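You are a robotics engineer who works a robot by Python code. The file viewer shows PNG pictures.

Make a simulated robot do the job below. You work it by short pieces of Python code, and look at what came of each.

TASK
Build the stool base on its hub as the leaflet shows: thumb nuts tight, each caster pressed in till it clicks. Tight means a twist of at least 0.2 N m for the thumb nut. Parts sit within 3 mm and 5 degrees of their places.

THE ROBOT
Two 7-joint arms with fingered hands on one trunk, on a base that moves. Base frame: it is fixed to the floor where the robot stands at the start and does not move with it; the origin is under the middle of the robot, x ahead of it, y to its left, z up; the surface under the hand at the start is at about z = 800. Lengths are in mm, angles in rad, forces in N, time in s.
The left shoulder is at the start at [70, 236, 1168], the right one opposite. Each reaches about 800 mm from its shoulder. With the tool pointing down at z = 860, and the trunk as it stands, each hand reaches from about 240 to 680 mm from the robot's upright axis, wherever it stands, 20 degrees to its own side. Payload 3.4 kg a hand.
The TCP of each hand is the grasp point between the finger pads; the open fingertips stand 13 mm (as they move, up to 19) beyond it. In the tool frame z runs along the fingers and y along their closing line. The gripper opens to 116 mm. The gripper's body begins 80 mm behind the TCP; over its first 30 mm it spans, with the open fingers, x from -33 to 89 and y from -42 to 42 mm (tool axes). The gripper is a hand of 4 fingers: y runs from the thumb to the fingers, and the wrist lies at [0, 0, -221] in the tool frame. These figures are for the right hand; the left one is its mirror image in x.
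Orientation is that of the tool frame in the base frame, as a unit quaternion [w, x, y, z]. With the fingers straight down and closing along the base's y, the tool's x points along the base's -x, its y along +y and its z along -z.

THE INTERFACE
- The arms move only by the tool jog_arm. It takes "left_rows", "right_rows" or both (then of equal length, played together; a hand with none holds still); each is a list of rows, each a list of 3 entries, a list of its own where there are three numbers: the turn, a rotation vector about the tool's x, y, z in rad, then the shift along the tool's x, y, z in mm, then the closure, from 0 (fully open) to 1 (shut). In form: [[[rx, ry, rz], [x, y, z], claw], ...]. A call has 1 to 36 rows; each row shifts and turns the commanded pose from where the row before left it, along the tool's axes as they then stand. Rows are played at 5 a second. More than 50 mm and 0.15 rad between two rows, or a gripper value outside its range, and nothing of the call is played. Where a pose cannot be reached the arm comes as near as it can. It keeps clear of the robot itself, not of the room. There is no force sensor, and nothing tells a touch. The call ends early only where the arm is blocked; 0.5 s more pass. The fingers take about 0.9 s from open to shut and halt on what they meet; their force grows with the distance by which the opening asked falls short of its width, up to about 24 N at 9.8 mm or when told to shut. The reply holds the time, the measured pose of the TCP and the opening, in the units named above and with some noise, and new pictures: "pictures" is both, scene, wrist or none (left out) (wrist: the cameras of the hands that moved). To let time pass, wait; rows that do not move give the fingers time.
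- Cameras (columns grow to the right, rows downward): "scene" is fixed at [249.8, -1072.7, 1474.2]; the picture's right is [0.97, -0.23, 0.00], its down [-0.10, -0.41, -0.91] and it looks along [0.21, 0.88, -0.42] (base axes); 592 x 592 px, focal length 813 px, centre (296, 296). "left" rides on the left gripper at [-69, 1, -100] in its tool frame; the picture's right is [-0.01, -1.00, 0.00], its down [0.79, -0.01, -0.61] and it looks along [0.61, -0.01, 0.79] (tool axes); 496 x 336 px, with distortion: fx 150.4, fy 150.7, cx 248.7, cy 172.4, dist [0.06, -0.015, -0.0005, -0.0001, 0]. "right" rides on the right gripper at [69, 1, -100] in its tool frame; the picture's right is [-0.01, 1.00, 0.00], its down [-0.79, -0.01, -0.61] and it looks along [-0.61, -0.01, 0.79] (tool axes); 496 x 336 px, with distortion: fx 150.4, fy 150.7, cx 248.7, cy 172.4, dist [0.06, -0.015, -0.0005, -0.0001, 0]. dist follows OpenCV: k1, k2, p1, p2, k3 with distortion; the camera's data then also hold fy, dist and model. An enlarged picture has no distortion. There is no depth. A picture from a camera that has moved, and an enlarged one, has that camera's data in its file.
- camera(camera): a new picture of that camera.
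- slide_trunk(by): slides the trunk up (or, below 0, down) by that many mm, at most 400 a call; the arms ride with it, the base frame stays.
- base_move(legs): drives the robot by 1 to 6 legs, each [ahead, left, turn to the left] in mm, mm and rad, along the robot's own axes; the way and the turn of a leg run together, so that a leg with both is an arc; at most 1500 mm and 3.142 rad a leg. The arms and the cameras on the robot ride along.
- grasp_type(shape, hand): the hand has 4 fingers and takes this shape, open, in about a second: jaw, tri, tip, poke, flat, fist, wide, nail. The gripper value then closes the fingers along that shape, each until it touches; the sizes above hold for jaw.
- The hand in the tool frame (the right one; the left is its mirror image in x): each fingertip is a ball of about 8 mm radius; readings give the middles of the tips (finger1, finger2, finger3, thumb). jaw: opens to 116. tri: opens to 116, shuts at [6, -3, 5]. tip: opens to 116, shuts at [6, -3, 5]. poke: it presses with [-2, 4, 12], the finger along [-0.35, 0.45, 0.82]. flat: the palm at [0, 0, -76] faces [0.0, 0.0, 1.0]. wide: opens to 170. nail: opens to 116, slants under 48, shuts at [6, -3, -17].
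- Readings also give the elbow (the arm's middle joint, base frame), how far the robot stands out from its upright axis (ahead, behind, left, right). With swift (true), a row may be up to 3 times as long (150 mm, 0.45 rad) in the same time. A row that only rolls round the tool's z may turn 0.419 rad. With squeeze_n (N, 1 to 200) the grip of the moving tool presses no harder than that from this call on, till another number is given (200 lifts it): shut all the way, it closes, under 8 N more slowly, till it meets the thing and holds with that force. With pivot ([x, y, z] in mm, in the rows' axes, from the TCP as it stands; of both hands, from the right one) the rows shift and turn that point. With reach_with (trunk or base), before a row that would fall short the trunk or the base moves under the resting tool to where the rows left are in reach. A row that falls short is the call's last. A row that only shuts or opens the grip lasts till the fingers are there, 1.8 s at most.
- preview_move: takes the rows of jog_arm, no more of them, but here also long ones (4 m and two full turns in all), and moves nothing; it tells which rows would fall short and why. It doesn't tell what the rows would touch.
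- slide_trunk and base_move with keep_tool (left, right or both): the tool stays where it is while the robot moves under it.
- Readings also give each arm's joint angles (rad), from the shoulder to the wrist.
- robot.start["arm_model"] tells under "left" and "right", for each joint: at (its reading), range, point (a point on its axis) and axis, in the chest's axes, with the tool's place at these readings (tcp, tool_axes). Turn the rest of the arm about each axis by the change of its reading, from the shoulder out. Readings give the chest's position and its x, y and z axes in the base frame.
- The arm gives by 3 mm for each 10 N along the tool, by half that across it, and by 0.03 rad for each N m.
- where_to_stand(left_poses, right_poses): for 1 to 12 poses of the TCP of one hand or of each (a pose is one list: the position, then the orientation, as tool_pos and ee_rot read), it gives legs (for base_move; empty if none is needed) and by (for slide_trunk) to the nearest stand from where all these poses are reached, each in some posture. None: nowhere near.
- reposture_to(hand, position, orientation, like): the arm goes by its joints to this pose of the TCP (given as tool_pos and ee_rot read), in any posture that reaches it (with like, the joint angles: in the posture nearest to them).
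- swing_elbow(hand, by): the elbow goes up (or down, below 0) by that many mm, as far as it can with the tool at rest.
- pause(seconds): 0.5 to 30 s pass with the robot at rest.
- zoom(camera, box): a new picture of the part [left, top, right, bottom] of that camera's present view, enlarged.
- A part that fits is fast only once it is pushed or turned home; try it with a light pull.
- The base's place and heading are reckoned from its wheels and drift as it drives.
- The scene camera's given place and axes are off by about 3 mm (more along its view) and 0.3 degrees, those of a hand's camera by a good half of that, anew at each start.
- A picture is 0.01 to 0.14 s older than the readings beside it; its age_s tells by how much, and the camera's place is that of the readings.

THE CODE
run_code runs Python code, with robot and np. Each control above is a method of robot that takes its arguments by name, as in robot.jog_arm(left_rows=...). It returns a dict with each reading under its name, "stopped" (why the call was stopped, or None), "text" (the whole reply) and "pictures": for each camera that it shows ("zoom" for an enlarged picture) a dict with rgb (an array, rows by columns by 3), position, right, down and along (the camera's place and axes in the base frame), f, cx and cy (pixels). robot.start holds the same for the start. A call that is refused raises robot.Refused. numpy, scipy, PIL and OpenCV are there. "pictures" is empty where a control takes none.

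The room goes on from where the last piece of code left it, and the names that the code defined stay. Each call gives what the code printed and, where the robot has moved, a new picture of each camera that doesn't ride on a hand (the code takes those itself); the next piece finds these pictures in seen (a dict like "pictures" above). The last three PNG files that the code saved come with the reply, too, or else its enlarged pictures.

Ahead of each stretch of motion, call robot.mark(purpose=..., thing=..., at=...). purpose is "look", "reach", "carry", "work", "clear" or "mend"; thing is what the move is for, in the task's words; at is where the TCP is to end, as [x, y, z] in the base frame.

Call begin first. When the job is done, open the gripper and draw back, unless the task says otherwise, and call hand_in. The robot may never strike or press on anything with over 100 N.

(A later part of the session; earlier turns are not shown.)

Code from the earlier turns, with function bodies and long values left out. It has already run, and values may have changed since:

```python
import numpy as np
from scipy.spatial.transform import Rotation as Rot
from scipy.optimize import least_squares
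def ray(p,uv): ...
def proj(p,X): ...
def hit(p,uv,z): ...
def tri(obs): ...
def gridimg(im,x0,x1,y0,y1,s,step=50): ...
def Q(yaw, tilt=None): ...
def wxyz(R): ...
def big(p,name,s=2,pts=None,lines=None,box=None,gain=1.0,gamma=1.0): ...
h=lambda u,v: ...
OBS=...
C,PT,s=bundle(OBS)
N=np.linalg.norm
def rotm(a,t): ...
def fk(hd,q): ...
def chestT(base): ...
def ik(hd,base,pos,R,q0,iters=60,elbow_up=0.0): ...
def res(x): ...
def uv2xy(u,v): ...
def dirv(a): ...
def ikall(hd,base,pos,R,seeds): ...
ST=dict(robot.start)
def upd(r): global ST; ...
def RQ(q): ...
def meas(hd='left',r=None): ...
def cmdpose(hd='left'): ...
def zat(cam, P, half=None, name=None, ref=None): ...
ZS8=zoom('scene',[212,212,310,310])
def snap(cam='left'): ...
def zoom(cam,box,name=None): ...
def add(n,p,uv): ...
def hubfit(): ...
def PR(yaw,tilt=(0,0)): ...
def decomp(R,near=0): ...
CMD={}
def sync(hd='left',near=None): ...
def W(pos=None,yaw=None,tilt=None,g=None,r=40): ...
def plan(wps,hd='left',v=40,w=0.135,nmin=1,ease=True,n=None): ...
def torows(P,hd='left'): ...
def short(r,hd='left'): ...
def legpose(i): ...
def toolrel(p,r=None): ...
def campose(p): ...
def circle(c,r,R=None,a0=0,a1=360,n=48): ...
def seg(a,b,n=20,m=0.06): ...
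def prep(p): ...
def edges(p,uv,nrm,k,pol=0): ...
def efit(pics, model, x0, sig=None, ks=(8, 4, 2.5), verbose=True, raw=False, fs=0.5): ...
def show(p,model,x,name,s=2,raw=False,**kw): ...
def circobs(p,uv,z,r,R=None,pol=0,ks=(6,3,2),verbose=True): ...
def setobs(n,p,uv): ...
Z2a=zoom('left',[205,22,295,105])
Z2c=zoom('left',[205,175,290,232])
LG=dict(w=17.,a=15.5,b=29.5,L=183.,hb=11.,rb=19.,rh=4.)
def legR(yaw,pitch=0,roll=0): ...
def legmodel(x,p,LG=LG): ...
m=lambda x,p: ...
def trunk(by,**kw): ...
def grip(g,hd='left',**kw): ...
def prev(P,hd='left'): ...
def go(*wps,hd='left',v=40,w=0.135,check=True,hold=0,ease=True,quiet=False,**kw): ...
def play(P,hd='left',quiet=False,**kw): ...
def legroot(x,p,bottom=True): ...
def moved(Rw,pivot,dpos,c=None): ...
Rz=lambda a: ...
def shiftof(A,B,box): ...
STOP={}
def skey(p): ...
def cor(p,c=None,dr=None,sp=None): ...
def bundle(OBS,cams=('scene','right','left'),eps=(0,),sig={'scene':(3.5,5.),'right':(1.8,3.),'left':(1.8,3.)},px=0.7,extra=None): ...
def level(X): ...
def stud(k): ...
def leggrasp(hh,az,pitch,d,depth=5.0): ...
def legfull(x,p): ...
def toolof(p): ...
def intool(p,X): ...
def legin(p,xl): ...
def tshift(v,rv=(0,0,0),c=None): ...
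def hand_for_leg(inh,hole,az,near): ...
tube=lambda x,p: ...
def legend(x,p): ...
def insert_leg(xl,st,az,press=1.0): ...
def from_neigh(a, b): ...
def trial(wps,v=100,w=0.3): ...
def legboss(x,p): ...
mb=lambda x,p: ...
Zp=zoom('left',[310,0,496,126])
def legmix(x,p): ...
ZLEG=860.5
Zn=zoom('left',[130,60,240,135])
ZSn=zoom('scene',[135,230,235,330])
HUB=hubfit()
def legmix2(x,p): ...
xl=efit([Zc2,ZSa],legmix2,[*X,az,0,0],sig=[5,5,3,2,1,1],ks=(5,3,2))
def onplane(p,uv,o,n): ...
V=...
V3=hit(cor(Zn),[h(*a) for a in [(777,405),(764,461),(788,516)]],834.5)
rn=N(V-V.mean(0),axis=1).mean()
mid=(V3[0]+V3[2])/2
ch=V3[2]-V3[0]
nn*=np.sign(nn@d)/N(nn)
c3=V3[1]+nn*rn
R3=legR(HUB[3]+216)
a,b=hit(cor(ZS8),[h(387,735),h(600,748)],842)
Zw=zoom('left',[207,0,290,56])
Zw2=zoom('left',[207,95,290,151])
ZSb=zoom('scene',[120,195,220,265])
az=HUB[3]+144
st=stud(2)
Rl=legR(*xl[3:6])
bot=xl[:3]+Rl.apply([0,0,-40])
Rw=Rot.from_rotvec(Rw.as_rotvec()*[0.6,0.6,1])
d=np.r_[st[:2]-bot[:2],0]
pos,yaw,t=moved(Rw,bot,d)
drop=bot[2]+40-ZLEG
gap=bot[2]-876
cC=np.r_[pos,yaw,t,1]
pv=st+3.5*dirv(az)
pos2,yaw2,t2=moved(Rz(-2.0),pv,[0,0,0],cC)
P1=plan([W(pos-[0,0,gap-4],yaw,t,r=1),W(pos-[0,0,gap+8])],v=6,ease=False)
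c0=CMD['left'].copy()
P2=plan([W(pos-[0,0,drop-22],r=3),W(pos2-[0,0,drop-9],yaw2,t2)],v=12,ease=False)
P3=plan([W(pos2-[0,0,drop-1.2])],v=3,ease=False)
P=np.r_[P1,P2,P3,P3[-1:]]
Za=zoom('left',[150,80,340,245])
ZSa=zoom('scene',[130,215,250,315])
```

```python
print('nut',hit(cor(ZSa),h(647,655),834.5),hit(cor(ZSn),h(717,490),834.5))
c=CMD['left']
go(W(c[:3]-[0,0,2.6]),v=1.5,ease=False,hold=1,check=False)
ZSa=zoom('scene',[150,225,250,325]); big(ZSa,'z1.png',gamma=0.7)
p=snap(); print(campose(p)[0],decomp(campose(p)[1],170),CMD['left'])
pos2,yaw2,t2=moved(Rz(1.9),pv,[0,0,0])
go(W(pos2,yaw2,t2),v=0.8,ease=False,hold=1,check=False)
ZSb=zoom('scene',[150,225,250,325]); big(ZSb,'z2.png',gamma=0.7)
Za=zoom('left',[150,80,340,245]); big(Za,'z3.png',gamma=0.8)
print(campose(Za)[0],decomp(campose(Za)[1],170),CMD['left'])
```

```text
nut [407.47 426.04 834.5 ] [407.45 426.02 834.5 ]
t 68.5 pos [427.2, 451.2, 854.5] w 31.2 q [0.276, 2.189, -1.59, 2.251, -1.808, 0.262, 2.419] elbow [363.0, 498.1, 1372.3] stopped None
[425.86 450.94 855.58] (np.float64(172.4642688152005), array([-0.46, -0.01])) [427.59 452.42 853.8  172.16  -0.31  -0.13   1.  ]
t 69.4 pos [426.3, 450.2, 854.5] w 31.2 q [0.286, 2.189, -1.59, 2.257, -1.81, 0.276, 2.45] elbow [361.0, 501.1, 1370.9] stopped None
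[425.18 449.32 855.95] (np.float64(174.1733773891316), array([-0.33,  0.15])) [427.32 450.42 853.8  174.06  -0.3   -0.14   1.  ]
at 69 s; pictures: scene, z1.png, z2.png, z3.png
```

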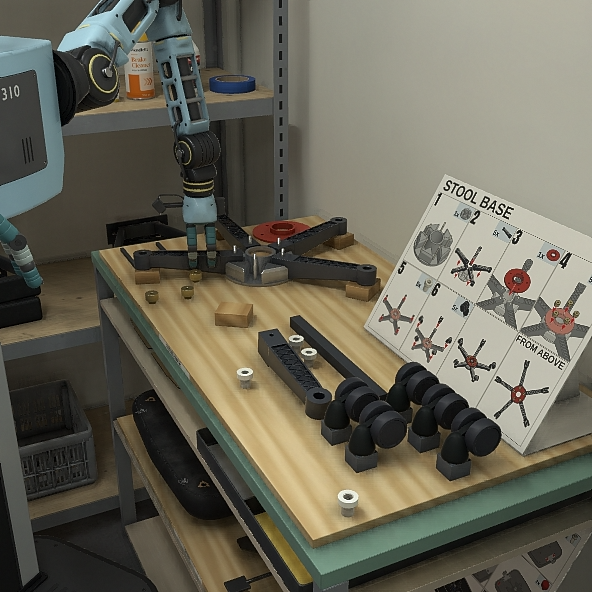

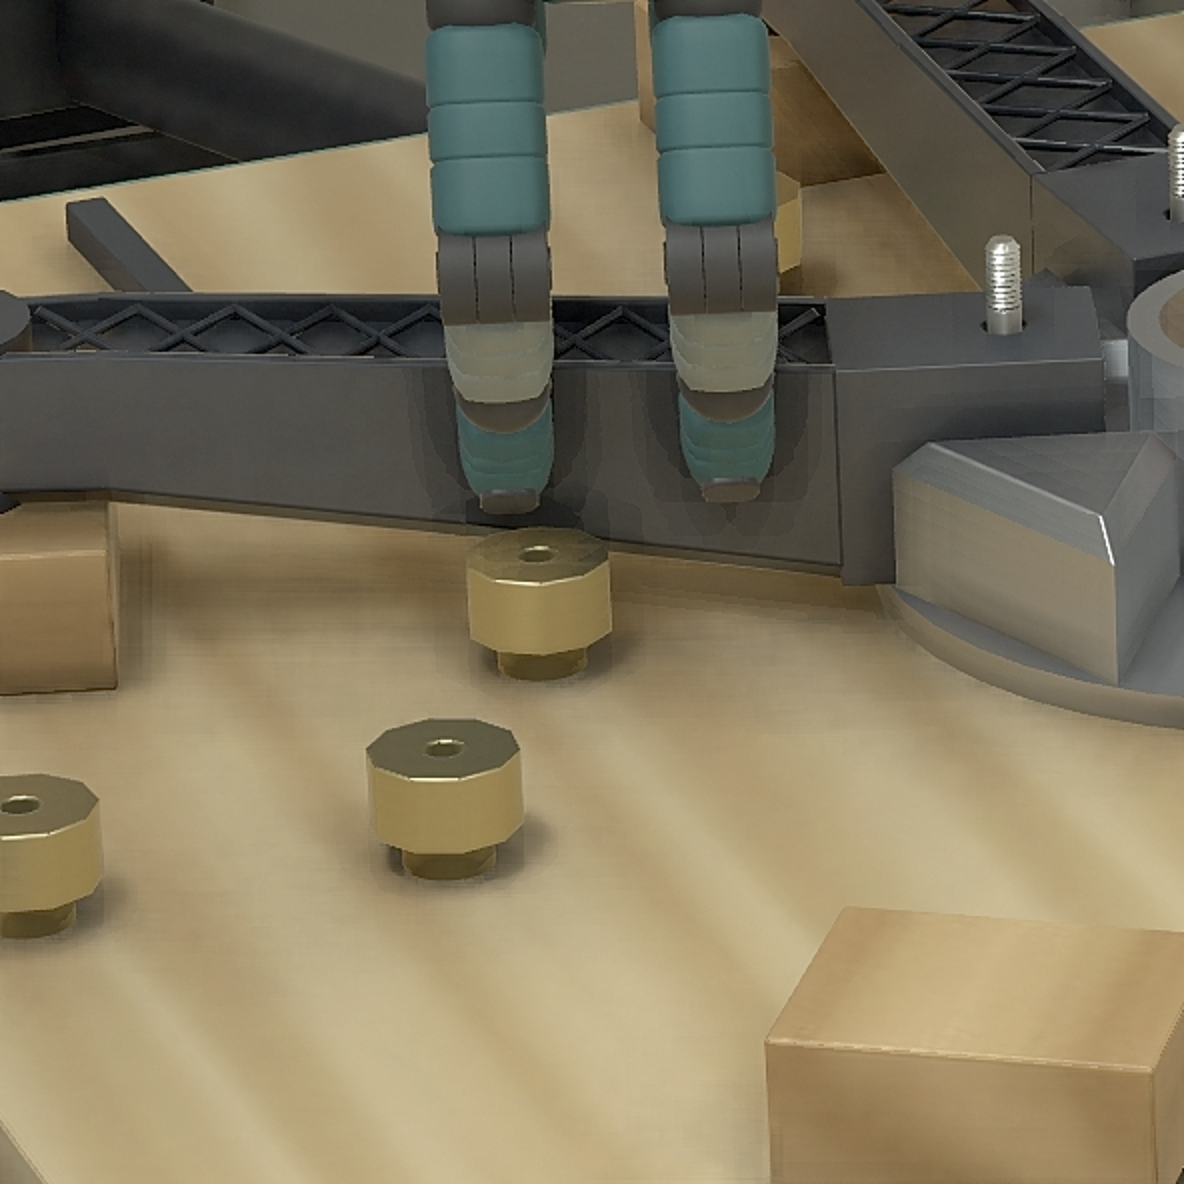

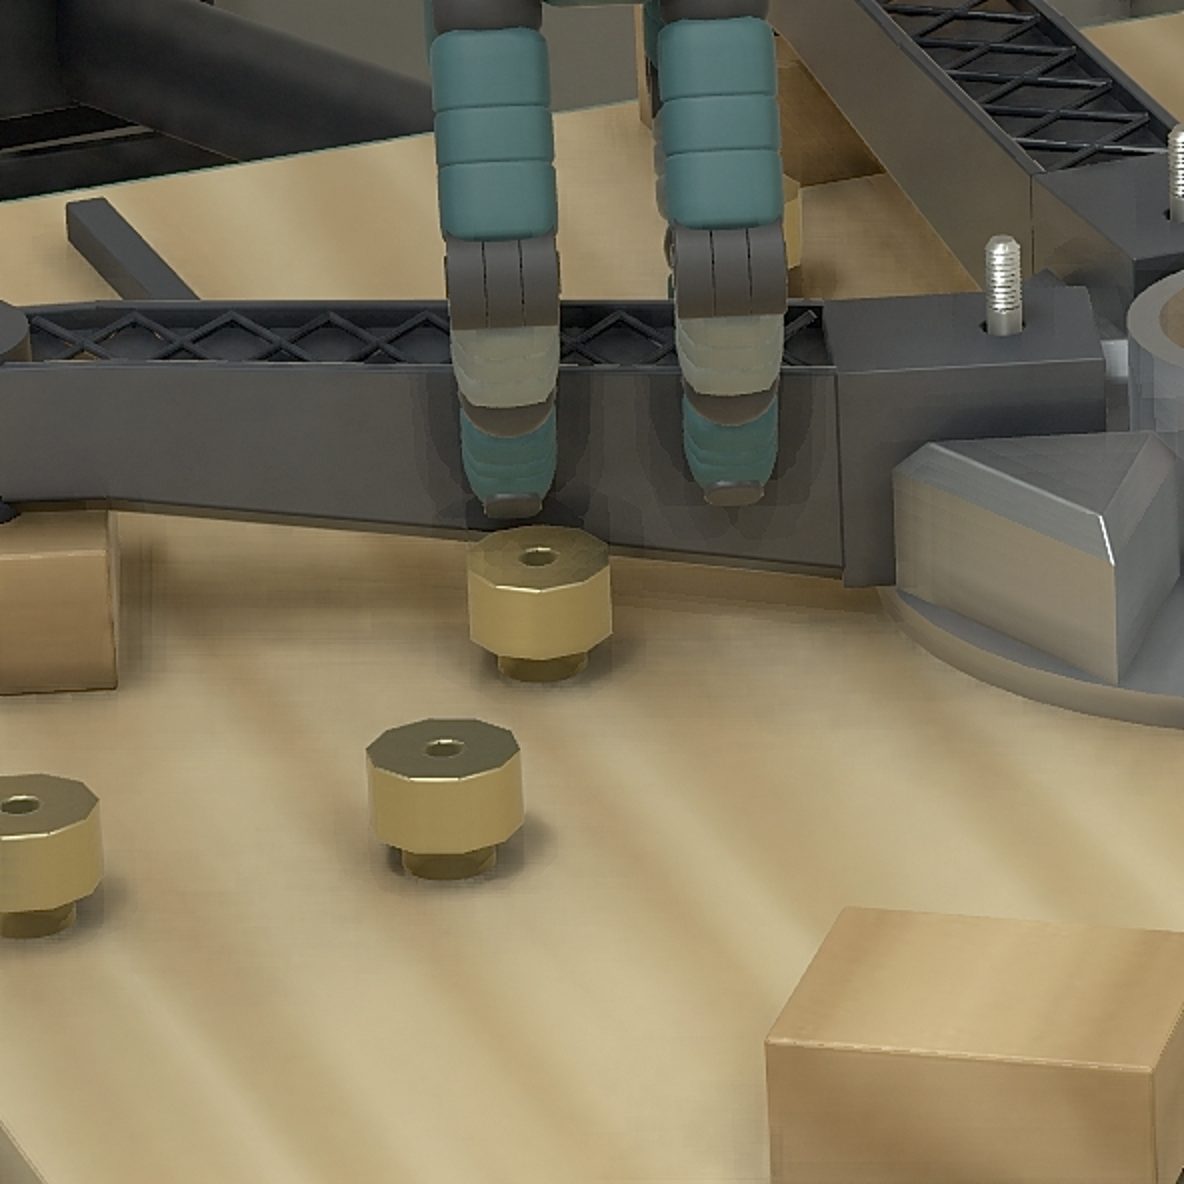

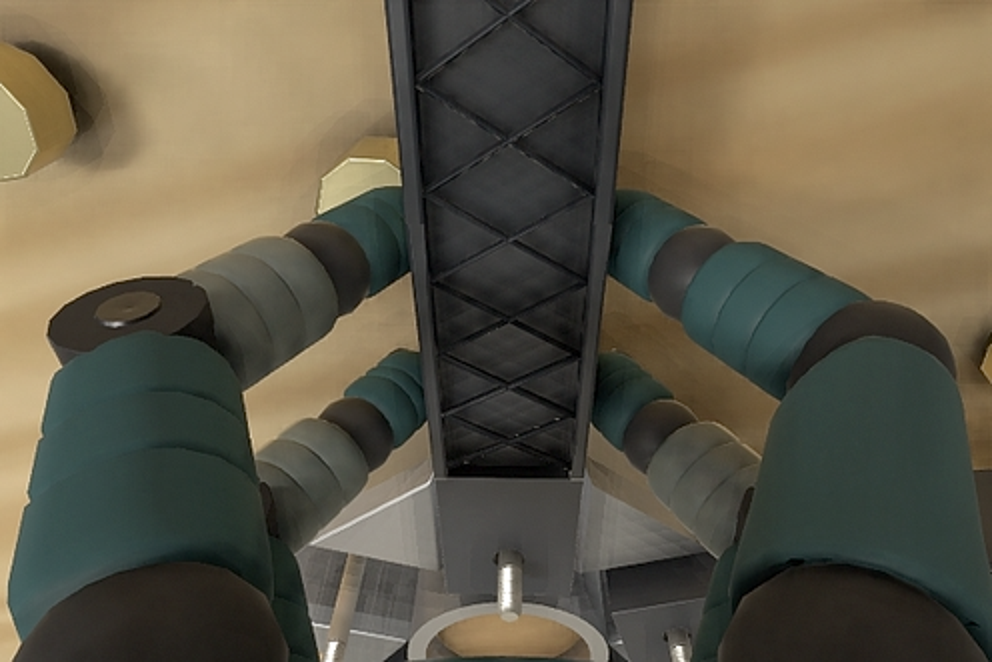

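```python
hh,az=legpose(2); print(hh,az)
G,t,upv=leggrasp(hh,az,7.0,49,5.5); print(G,t)
robot.mark(purpose='clear',thing='leg',at=[427,450,900])
grip(0.6)
robot.mark(purpose='reach',thing='leg',at=[float(a) for a in G])
c=CMD['left']; a3=HUB[3]+216; S=stud(3)+49*dirv(a3); S[2]=853
print(trial([W([c[0]+5,c[1],925],r=30),W([490,280,940],140,r=100),W(G+upv*85,az+180,t,r=20),W(G,r=0),W(G+[0,0,90],r=20),W([530,250,945],80,(0,0),r=100),W(S+[0,0,85],a3-180,r=0),W(S)],v=60))
go(W([c[0]+5,c[1],925],r=30),W([490,280,940],140,r=100),W(G+upv*85,az+180,t,r=25),W(G+upv*45),v=44,hold=1)
p=snap(); big(cor(p),'l.png',pts=[hh,PT['l2B'],PT['s2'],PT['s3']])
Za=zoom('left',[195,45,305,160]); Zb=zoom('left',[205,195,290,252]); Zs=zoom('left',[270,60,400,170])
xl=efit([Za,Zb],legfull,[*hh,az,7.,0],sig=[5,5,2,3,1,.5],ks=(12,6,3,2)); print(legin(Za,xl))
show(Za,legfull,xl,'z1.png',gamma=0.8)
for n in ('s2','s3'):
    uv=circobs(Zs,proj(cor(Zs),PT[n])[0],840.2,12.5,ks=(10,5,2)); setobs(n,Zs,uv); print(n,intool(Zs,hit(cor(Zs),uv,840.2)))
```

```text
[484.54  78.71 857.21] -80.63093502304649
[492.35  31.38 845.78] [6.91 1.14]
t 70.4 pos [425.9, 449.8, 854.6] w 47.2 q [0.286, 2.185, -1.592, 2.255, -1.812, 0.276, 2.452] elbow [361.5, 498.8, 1369.1] stopped None
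[[-19.6, 31.3, 4.5], [19.0, 31.0, 4.0], [19.5, -30.6, 4.5], [-19.0, -32.2, 5.7]]
(18, 'every row is in reach')
t 73.9 pos [493.1, 24.5, 891.3] w 45.7 q [0.86, 0.747, -1.058, 1.71, -2.046, 1.745, 1.73] elbow [466.4, 302.8, 1111.6] stopped None
fit [485.23  78.99 857.45 -80.5    6.73   0.06] n 154 med 0.28 inl 0.79
(array([-51.84,  -1.73,  41.81]), array([0.29, 0.47, 0.13]))
fit [529.76  88.27  12.55] n 43 med 0.06 inl 1.0
s2 [-51.37 -47.24  58.96]
fit [538.21  36.5   14.87] n 36 med 0.85 inl 0.44
s3 [  0.68 -46.89  52.39]
at 74 s; pictures: scene, l.png, z1.png
```

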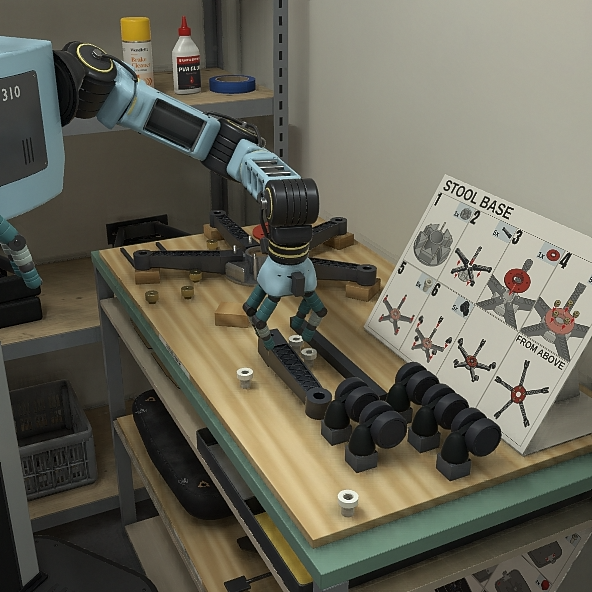

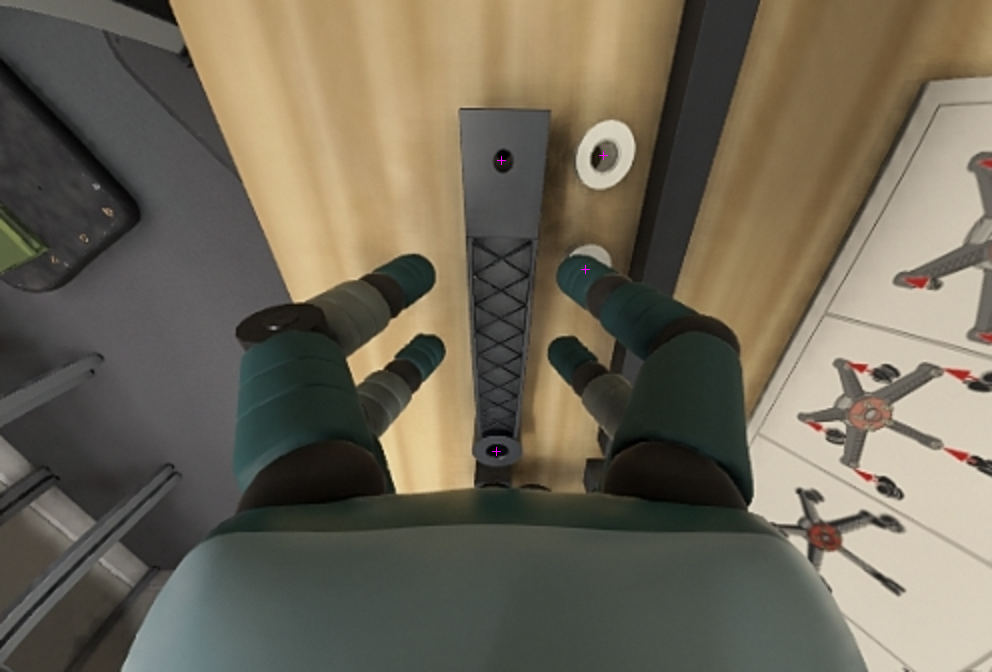

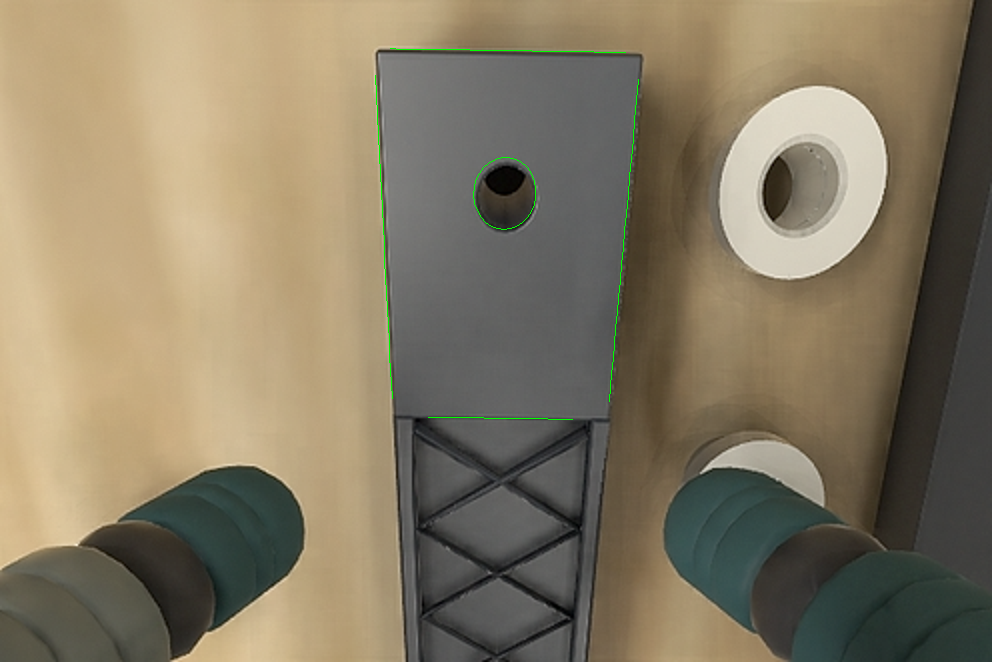

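```python
OBS['s3']=[o for o in OBS['s3'] if o[0] is not Zs]
setobs('l2h',Za,proj(cor(Za),xl[:3])[0])
pos,yaw,t=tshift([-2.3,-0.8,47])
go(W(pos,yaw,t),v=18)
grip(1.0)
BOXR=[190,35,310,165]
Zc=zoom('left',BOXR)
xl2=efit([Zc],lambda x,p:legroot(x,p,False),[*xl[:4],7,0],sig=[5,5,2,2,.1,.1],ks=(14,7,3,2)); xl2[4:]=[7,0]
inh=legin(Zc,xl2); print(inh)
show(Zc,lambda x,p:legroot(x,p,False),xl2,'z3.png',gamma=0.8)
k=3; az=HUB[3]+72*k
pos,yaw,t=hand_for_leg(inh,stud(k)+[0,0,48],az,az-180); print(pos,yaw,t)
robot.mark(purpose='carry',thing='leg',at=[float(pos[0]),float(pos[1]),854])
c=CMD['left']
go(W([c[0],c[1]-3,938],r=40),W([525,200,945],80,(0,0),r=100),W(pos+[0,0,20],yaw,t,r=15),W(pos+[1,1,-1]),v=42,hold=1)
p=snap()
Za=zoom('left',[150,0,350,140]); big(cor(Za),'z1.png',gamma=0.8,pts=[stud(i) for i in range(5)])
Zc=zoom('left',BOXR)
ZSa=zoom('scene',[200,205,300,305],'z2.png')
print(campose(Za)[0],decomp(campose(Za)[1],60),CMD['left'])
```

```text
t 75.4 pos [492.9, 31.1, 843.8] w 45.7 q [0.794, 0.744, -1.098, 1.655, -2.105, 1.635, 1.702] elbow [460.6, 310.9, 1099.5] stopped None
t 77.6 pos [492.0, 32.3, 844.0] w 28.4 q [0.791, 0.749, -1.098, 1.658, -2.103, 1.634, 1.702] elbow [459.3, 309.3, 1098.6] stopped None
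[[-19.2, 22.2, 5.3], [19.9, 20.5, 4.6], [18.5, -21.1, 3.8], [-18.3, -21.0, 4.2]]
fit [482.24  80.53 857.99 -80.36   7.91   0.02] n 106 med 0.3 inl 0.79
(array([-50.22,   0.89,  -8.1 ]), array([ 0.16,  0.06, -0.15]))
[502.02 343.74 915.84] 65.92148763941086 [0.12 0.12]
t 81.4 pos [502.9, 343.6, 915.5] w 28.4 q [0.59, 2.091, -1.265, 2.267, -1.592, 0.843, 0.59] elbow [355.0, 519.5, 1340.0] stopped None
[502.18 342.15 915.22] (np.float64(66.14765505606132), array([-0.02,  0.19])) [503.02 344.74 914.84  65.92   0.12   0.12   1.  ]
at 81 s; pictures: scene, z3.png, z1.png, z2.png
```

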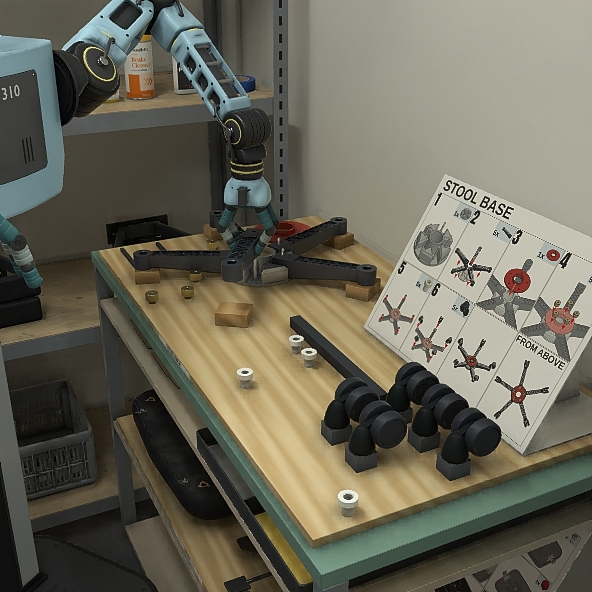

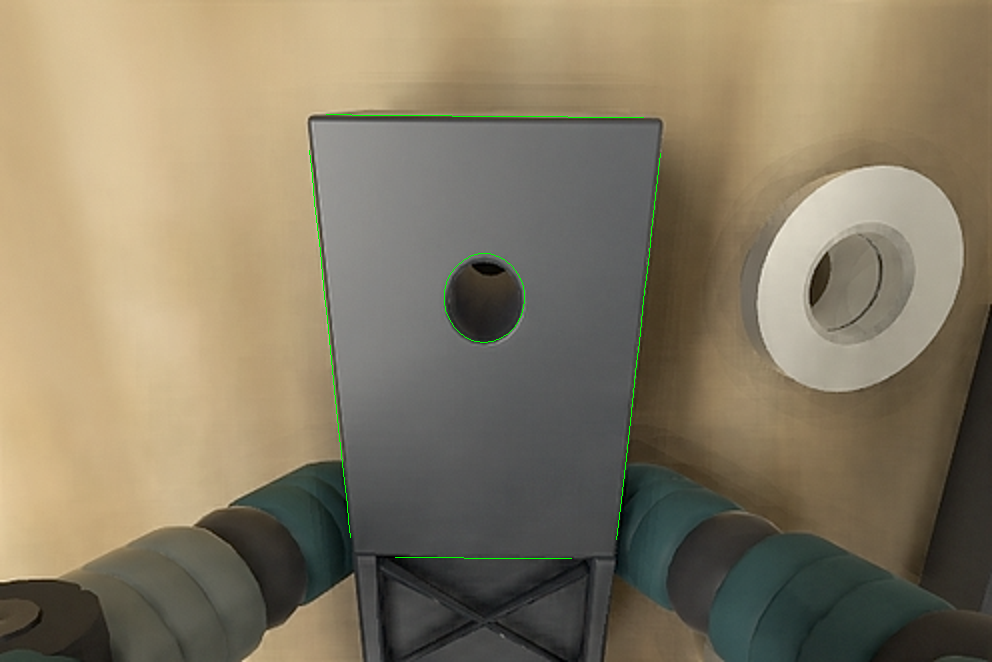

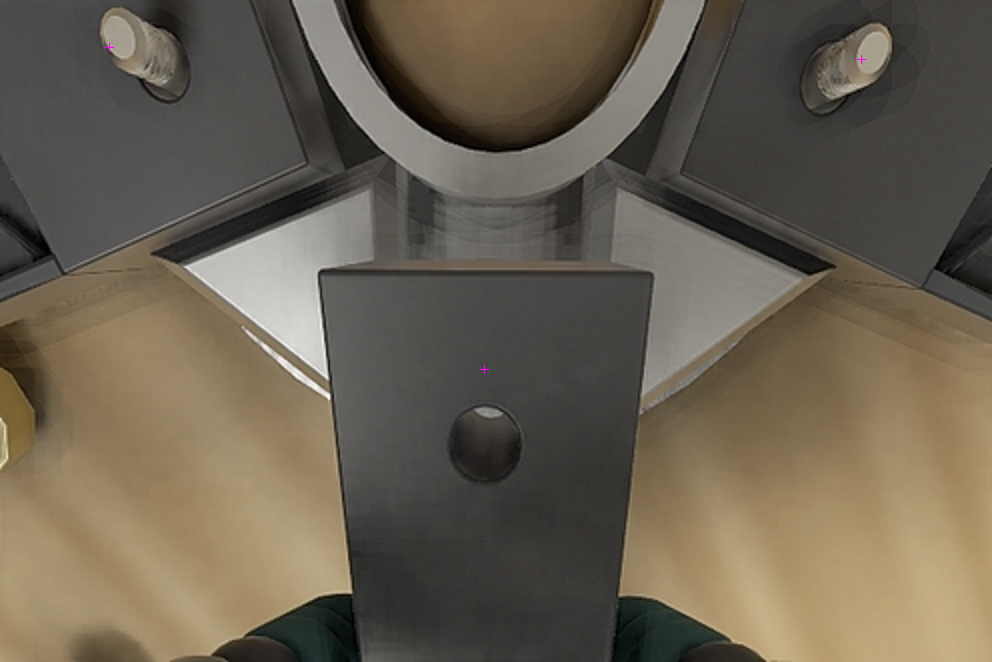

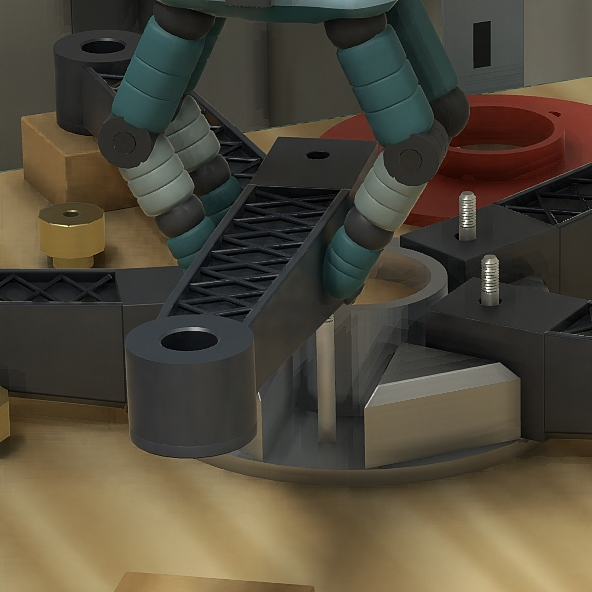

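```python
print(proj(cor(ZSa),[PT['t3'],PT['t2']]),'seen about (490,258),(468,194)')
Zs1=zat('left',stud(2)[None],ref=p); Zs2=zat('left',stud(4)[None],ref=p)
a=hit(cor(Za),h(120,37),876.2); b=hit(cor(Za),h(872,51),876.2)
xa=efit([Zs1],lambda x,p:[circle([x[0],x[1],876.2],x[2],n=24)],[*a[:2],2.0],ks=(3,2)); xb=efit([Zs2],lambda x,p:[circle([x[0],x[1],876.2],x[2],n=24)],[*b[:2],2.0],ks=(3,2))
print('dist',N(xa[:2]-xb[:2]),xa[:2]-stud(2)[:2],xb[:2]-stud(4)[:2])
setobs('t1',Zs1,proj(cor(Zs1),[*xa[:2],876.2])[0]); setobs('t3',Zs2,proj(cor(Zs2),[*xb[:2],876.2])[0])
s=bundle(OBS,extra=level); HUB=hubfit(); print(STOP[skey(Za)])
xa=hit(cor(Zs1),OBS['t1'][-1][1],PT['t1'][2]); xb=hit(cor(Zs2),OBS['t3'][-1][1],PT['t1'][2]); st,az=from_neigh(xa,xb); print(st,az,stud(3))
def legmix3(x,p):
    R=legR(*x[3:6]); T=lambda P:R.apply(P)+x[:3]
    if p['cam']=='left': return legend(x,p)
    return [T(circle((0,0,0),4.1,n=24)),T(circle((LG['L'],0,LG['hb']),LG['rb'])),T(seg((-LG['a'],-LG['w'],0),(-LG['a'],LG['w'],0)))]
X,e=tri([(cor(ZSa),(317,155)),(cor(Za),h(485,443))]); print(X,e)
xl=efit([Zc,ZSa],legmix3,[*X,az,0,0],sig=[5,5,3,2,1,.5],ks=(5,3,2)); print(legin(Zc,xl))
show(Zc,legmix3,xl,'z1.png',gamma=0.7); show(ZSa,legmix3,xl,'z2.png',gamma=0.7,pts=[stud(3),stud(4),stud(0)])
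```

```text
[[489.73 256.65]
 [466.65 193.11]] seen about (490,258),(468,194)
fit [492.96 443.03   1.97] n 24 med 0.05 inl 1.0
fit [582.8  402.77   1.97] n 24 med 0.09 inl 1.0
dist 98.44941231889128 [1.87 0.19] [1.32 0.05]
rms 0.53 max 2.51
scene [ 0.75 -0.76  0.89  3.84  1.54 -2.37] +- [2.29 1.71 2.13 0.85 1.56 1.48]
right [-0.04  1.27  1.58 -0.49 -1.23  2.98] +- [1.12 1.28 1.32 2.09 1.65 1.8 ]
left [ 0.43  1.7   0.3  -0.39 -1.59 -1.63] +- [0.39 0.9  1.11 1.5  1.32 1.35]
drift {0: array([ -3.46,   1.88, -17.12])}
hub [543.08 437.39  51.97  30.01] [ 0.01 -0.    0.06  0.01 -0.05 -0.06  0.    0.01 -0.02  0.04] [876.18 876.23 876.17 876.16 876.17]
[-0.9   0.73 -0.07 -0.16  0.43 -0.96]
[521.94 389.92] -114.07066453933759 [521.95 389.91 876.  ]
[520.16 387.93 923.51] [0.1, 0.1]
fit [ 520.27  388.    923.48 -113.48    0.46    0.76] n 221 med 0.32 inl 0.81
(array([-49.8 ,   1.13,  -7.84]), array([ 0.93, -0.57, -0.31]))
at 81 s; pictures: z1.png, z2.png
```

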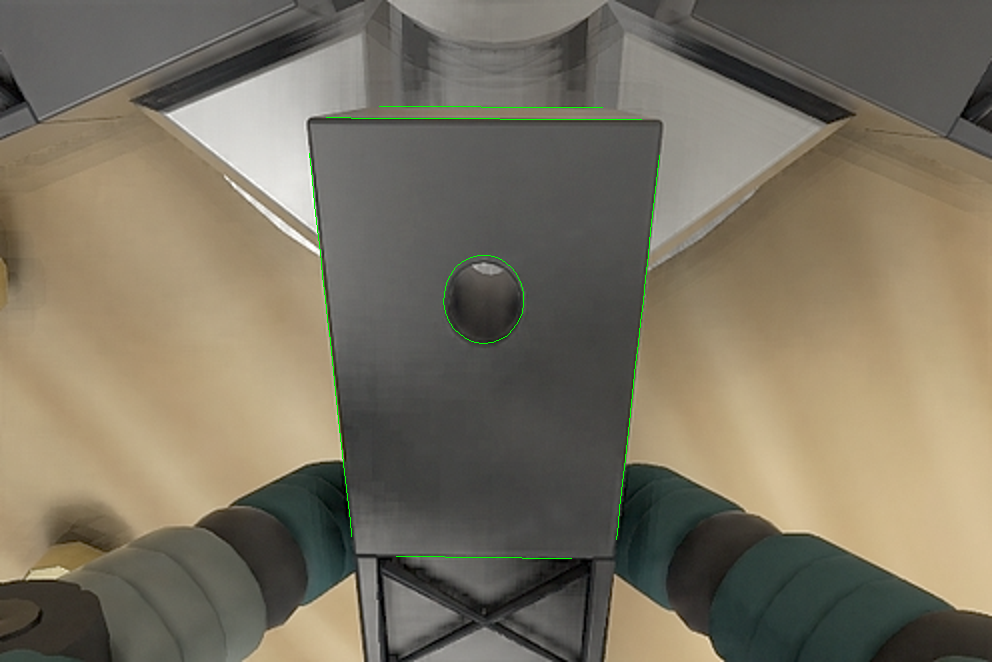

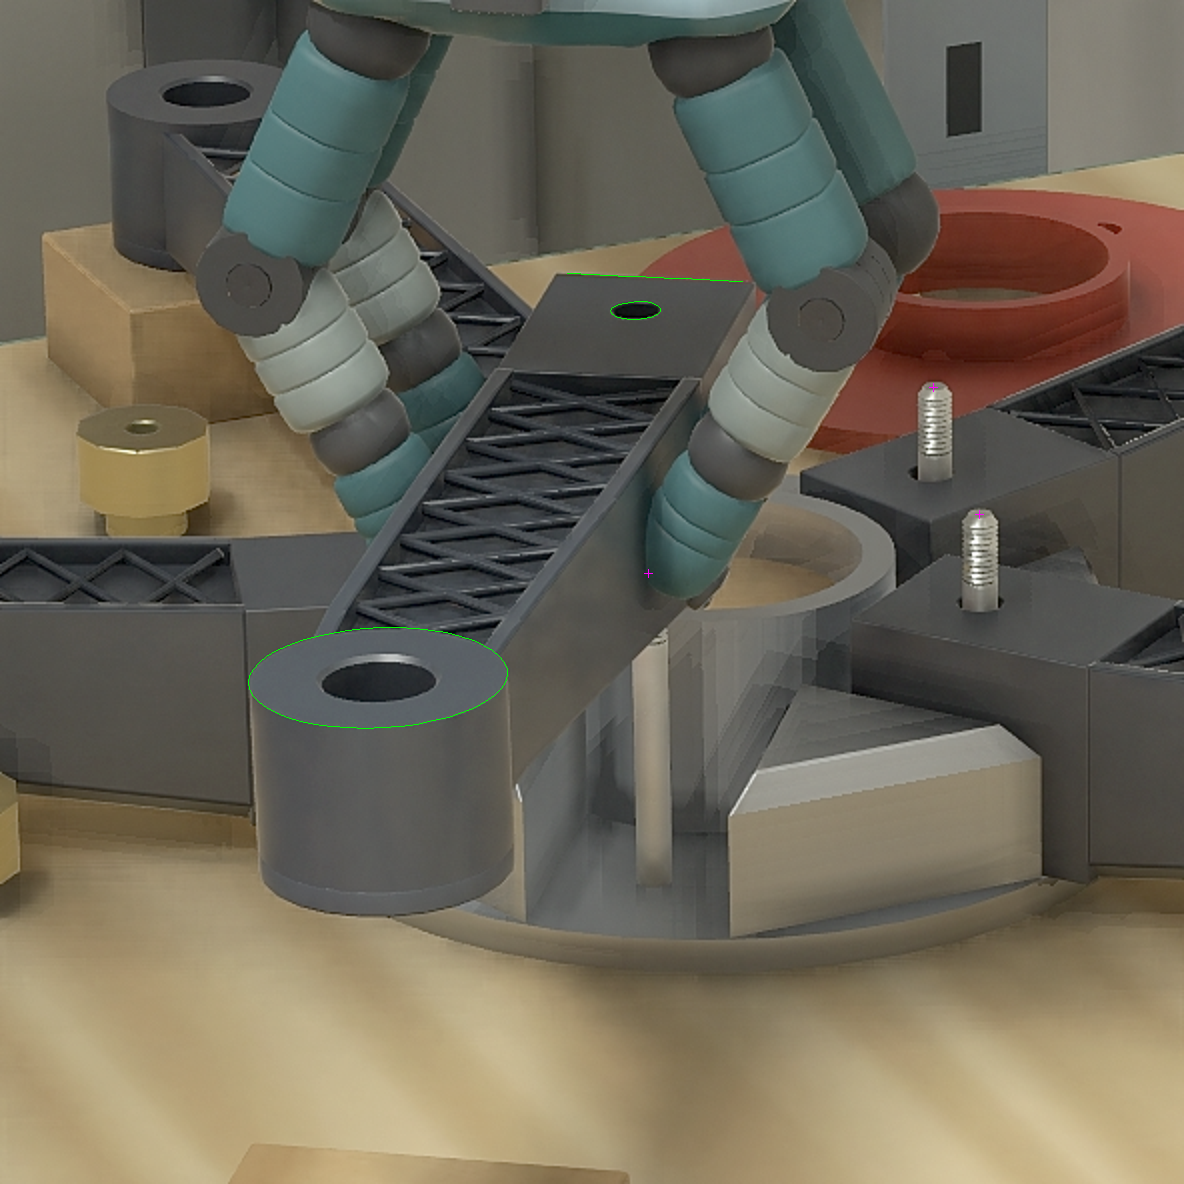

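```python
xl[5]*=0.7
insert_leg(xl,stud(3),HUB[3]+216-360,press=1.2)
Za=zoom('left',[150,0,350,140]); big(Za,'z1.png',gamma=0.8)
ZSa=zoom('scene',[200,215,310,325],'z2.png')
print(campose(Za)[0],decomp(campose(Za)[1],60),CMD['left'])
```

```text
corr [1.21 1.76 0.  ] [-0.21  0.67 -0.51] drop 64.18212853998939 gap 7.4821285399893895
t 83.3 pos [503.3, 344.3, 850.9] w 28.4 q [0.51, 1.913, -1.34, 2.136, -1.73, 0.744, 0.648] elbow [385.0, 511.2, 1303.8] stopped None
[503.16 344.28 852.74] (np.float64(65.55724404492119), array([-0.17,  0.92])) [504.21 346.77 851.02  65.41  -0.08   0.79   1.  ]
at 83 s; pictures: scene, z1.png, z2.png
```

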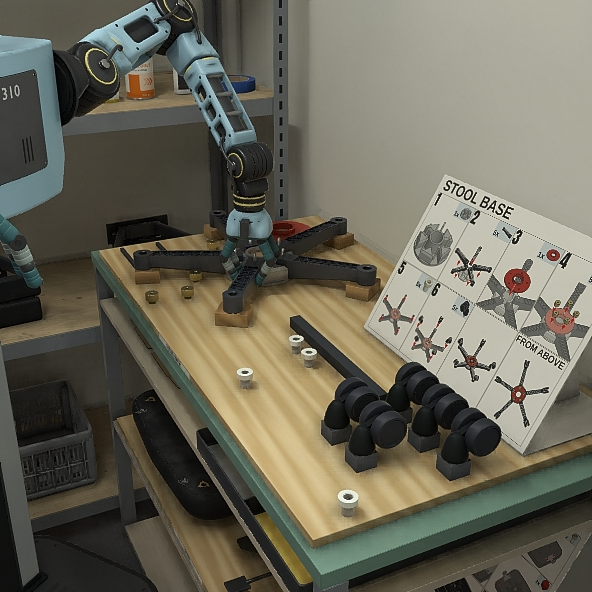

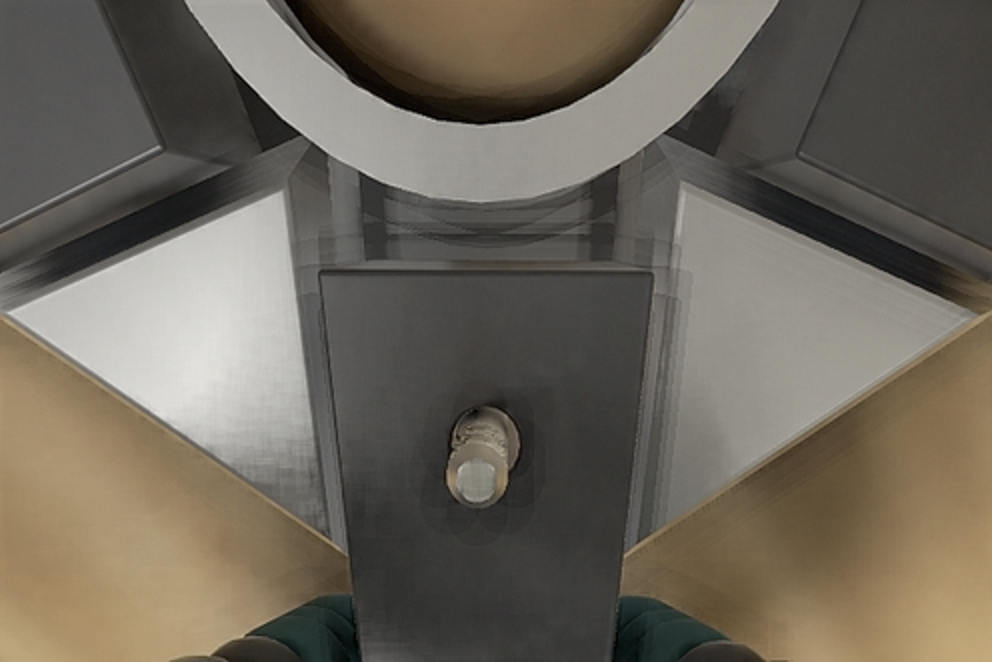

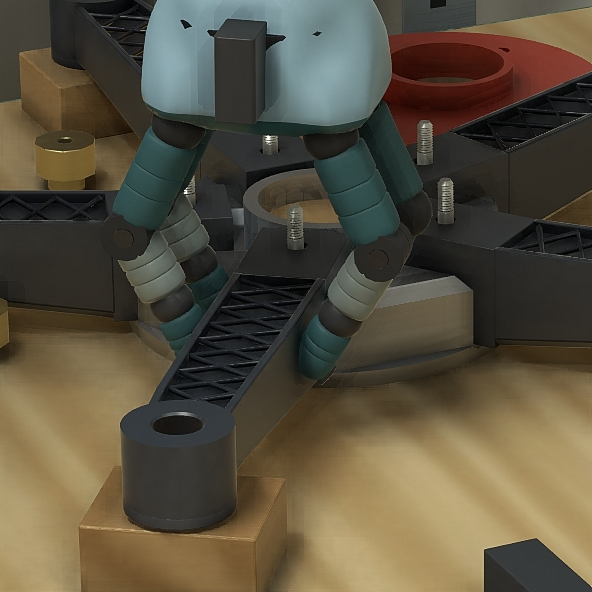

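```python
big(cor(Zp),'z1.png',pts=[PT[k] for k in ('p0','p1','p2','p3')])
print([PT[k] for k in ('p0','p1','p2','p3')])
ZP=zoom('scene',[232,182,332,282])
def plate(x,p):
    cx,cy,yaw,zt,ro,rc,hc,rh,ri=x
    Ls=[circle((cx,cy,zt+hc),rc),circle((cx,cy,zt+hc),ri)]
    if p['cam']=='left': Ls+=[circle((cx,cy,zt),ro,n=72)]
    else: Ls+=[circle((cx,cy,zt),ro,a0=-20,a1=190,n=60)]
    Ls+=[circle(np.r_[cx,cy,zt]+52*dirv(yaw+72*i),rh,n=16) for i in range(5)]
    return Ls
P4=np.array([PT[k] for k in ('p0','p1','p2','p3')])
s_=least_squares(lambda x:(np.array([x[:2]+52*dirv(x[2]+72*i)[:2] for i in (0,1,2,4)])-P4[:,:2]).ravel(),[637,650,195]); print(s_.x,s_.fun)
xp=efit([Zp,ZS8],plate,[*s_.x,819.5,66,28,11,3.7,24],ks=(12,6,3,2))
show(Zp,plate,xp,'z1.png'); show(ZS8,plate,xp,'z2.png',box=(230,30,592,220),s=3)
```

```text
[array([589.45, 636.53, 819.7 ]), array([635.07, 596.1 , 819.68]), array([687.46, 626.65, 819.7 ]), array([614.49, 692.3 , 819.73])]
[640.29 647.57 192.13] [ 0.01  0.12 -0.09 -0.25  0.38 -0.12 -0.3   0.25]
fit [640.45 649.13 192.04 819.32  69.99  25.42  11.02   3.69  25.42] n 434 med 0.14 inl 0.95
at 83 s; pictures: z1.png, z2.png
```

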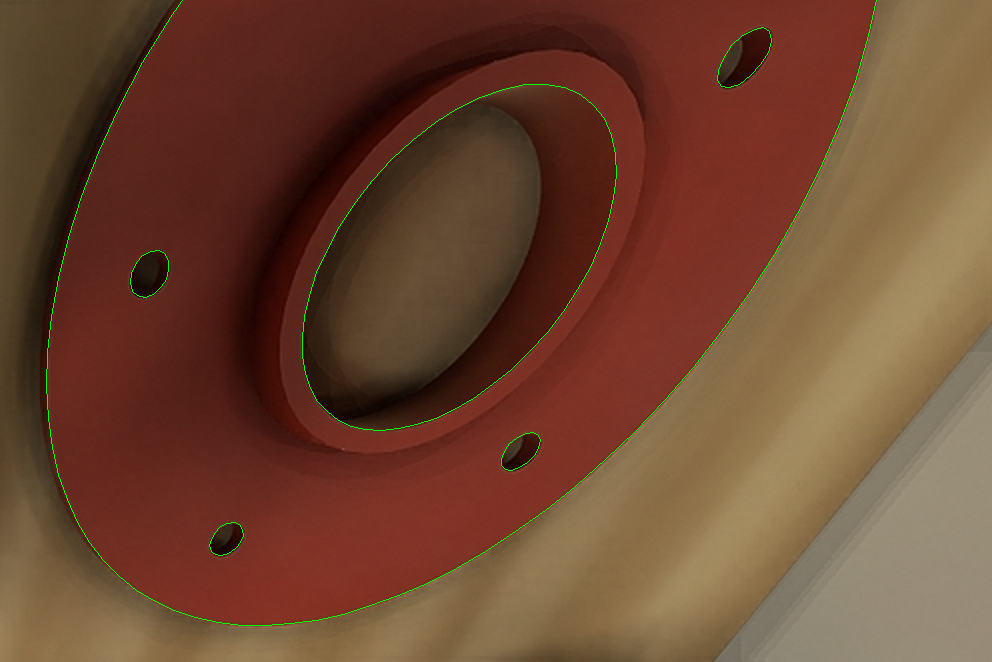

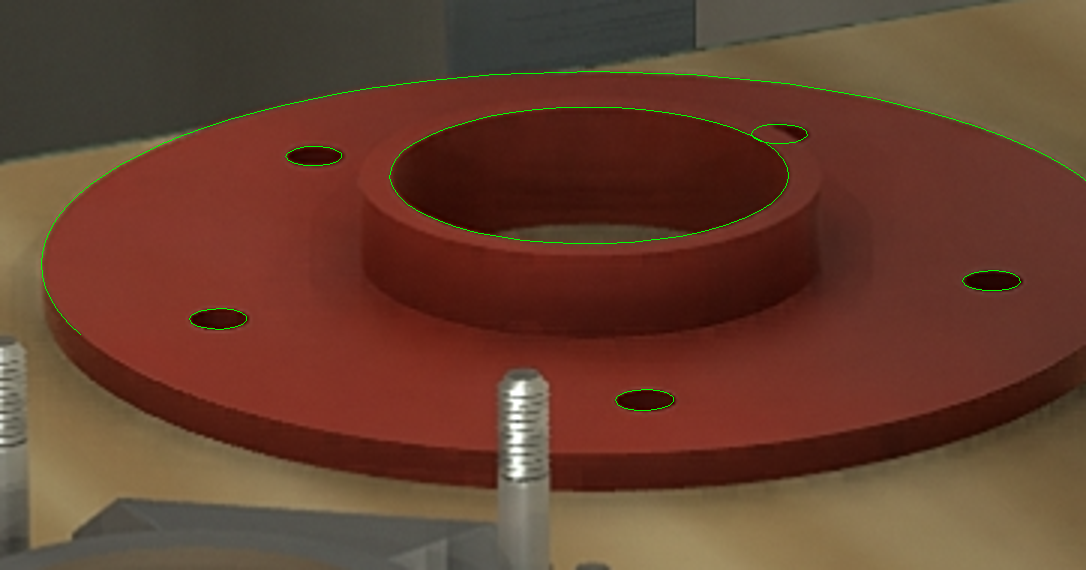

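```python
PLc=xp.copy(); PLc[5]=29.5
robot.mark(purpose='clear',thing='leg',at=[504,347,900])
grip(0.58)
robot.mark(purpose='reach',thing='plate',at=[640,649,832])
c=CMD['left']
go(W([c[0],c[1],935],r=45),W([641.5,650.5,935],66,(0,0),g=0.43))
trunk(-68)
r=upd(robot.pause(seconds=0.5))
p=snap(); big(cor(p),'l.png',lines=plate(PLc,p))
print(campose(p)[0],decomp(campose(p)[1],60),CMD['left'],ST['left_fingertips'])
ZSa=zoom('scene',[232,160,332,260],'z2.png')
```

```text
t 84.5 pos [503.1, 344.2, 850.4] w 49.5 q [0.508, 1.911, -1.34, 2.135, -1.733, 0.744, 0.651] elbow [389.1, 509.9, 1300.2] stopped None
[[-18.9, 33.4, 4.7], [18.8, 33.1, 5.7], [19.1, -31.8, 4.3], [-18.7, -31.8, 3.9]]
t 87.5 pos [640.5, 649.7, 934.2] w 64.8 q [0.867, 1.827, -1.662, 0.848, -0.878, 1.152, -0.817] elbow [386.2, 522.2, 1265.3] stopped None
t 89.1 pos [640.4, 649.3, 867.6] w 64.8 q [0.894, 1.826, -1.679, 0.85, -0.892, 1.15, -0.812] elbow [383.5, 524.3, 1199.3] stopped None
[639.69 648.71 868.62] (np.float64(65.89743052489803), array([-0.11,  0.2 ])) [641.5  650.5  867.    66.     0.     0.     0.43] [[-19.3, 41.2, 5.2], [17.8, 40.7, 4.3], [18.7, -40.3, 4.1], [-19.6, -41.8, 3.7]]
at 90 s; pictures: scene, l.png, z2.png
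```

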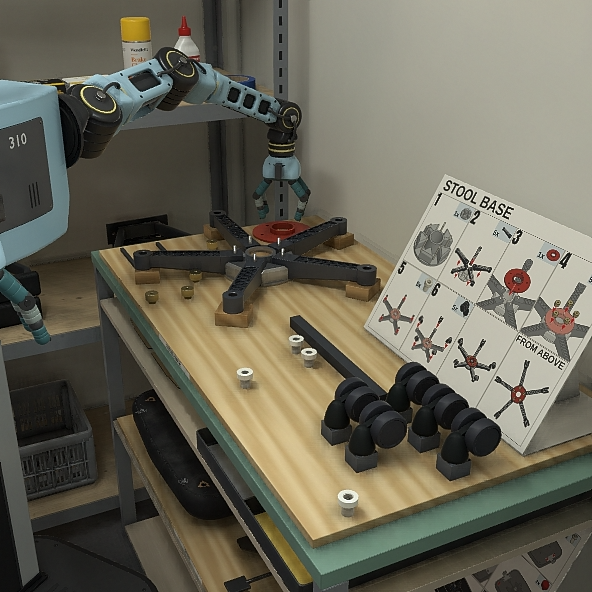

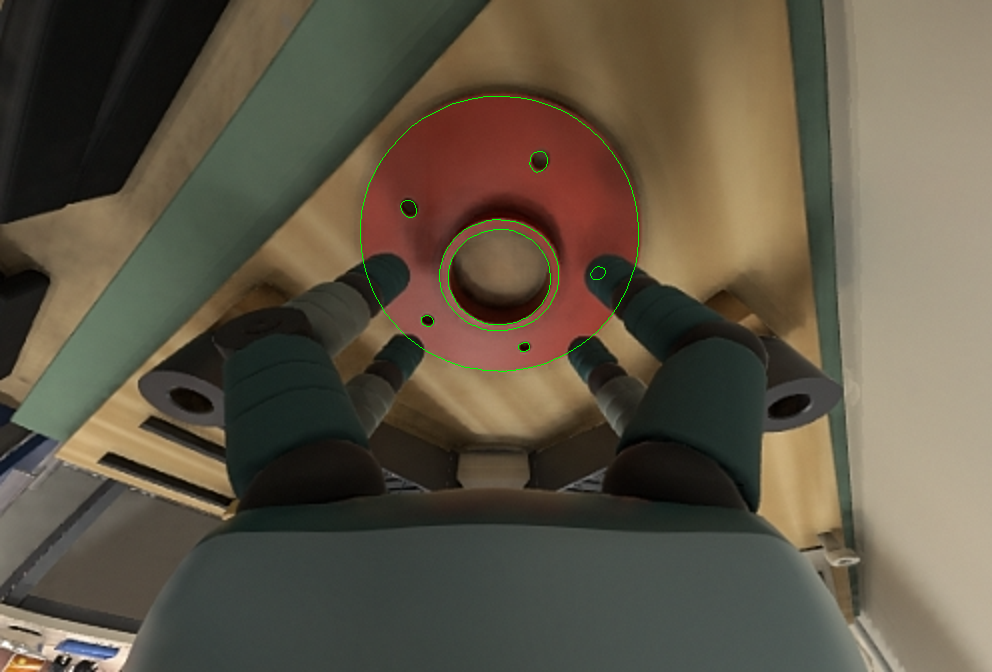

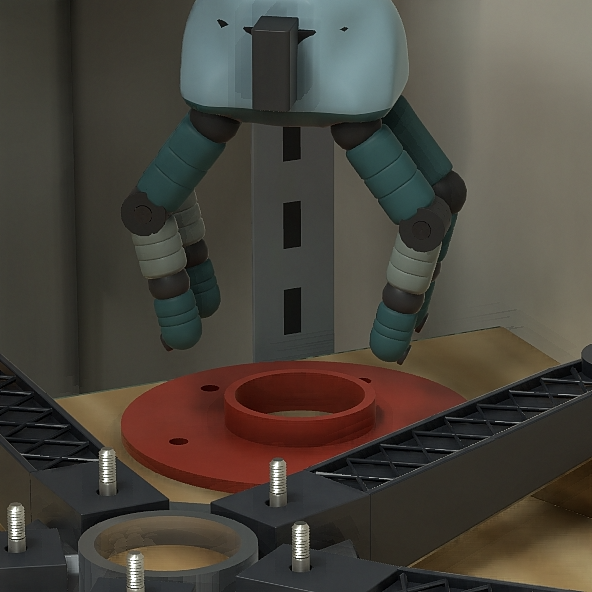

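```python
Za=zoom('left',[160,42,340,190]); Zf=zoom('left',[175,115,325,195])
def plate6(x,p,holes=range(5)):
    R=legR(*x[3:6]); T=lambda P:R.apply(P)+x[:3]
    Ls=[T(circle((0,0,11),25.42))]
    Ls+=[T(circle((0,0,0),70,n=72))] if p['cam']=='left' else [T(circle((0,0,0),70,a0=-20-x[3],a1=190-x[3],n=60))]
    return Ls+[T(circle(52*dirv(72*i),3.7,n=16)) for i in holes]
x6=efit([Za],plate6,[*PLc[:2],819.4,192,0,0],sig=[5,5,3,2,.3,.3],ks=(8,4,2)); print('plate in tool',intool(Za,x6[:3]))
for nm,i in (('p0',0),('p1',1),('p2',2),('p3',4)):
    if i!=2: setobs(nm,Za,proj(cor(Za),x6[:3]+legR(*x6[3:]).apply(52*dirv(72*i)))[0])
a,R=toolof(Za); tips=[a+R.apply([sx*19,sy*40.9,4.6]) for sx in (-1,1) for sy in (-1,1)]
def ball(p,c,r=8,a0=0,a1=360,n=30):
    q=cor(p); d=np.asarray(c)-q['position']; d/=N(d); e1=np.asarray(q['right'])-d*(d@q['right']); e1/=N(e1); e2=np.cross(d,e1)
    t=np.radians(np.linspace(a0,a1,n)); return c+r*(np.cos(t)[:,None]*e1+np.sin(t)[:,None]*e2)
big(cor(Zf),'z1.png',lines=[ball(Zf,c) for c in tips],gamma=0.7); big(cor(ZSa),'z2.png',s=3,box=(130,240,460,460),lines=[ball(ZSa,c) for c in tips]+plate6(x6,ZSa),gamma=0.7)
```

```text
fit [641.28 649.56 820.15 191.91   0.1    0.02] n 195 med 0.11 inl 0.92
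plate in tool [-1.58 -1.22 48.46]
at 90 s; pictures: z1.png, z2.png
```

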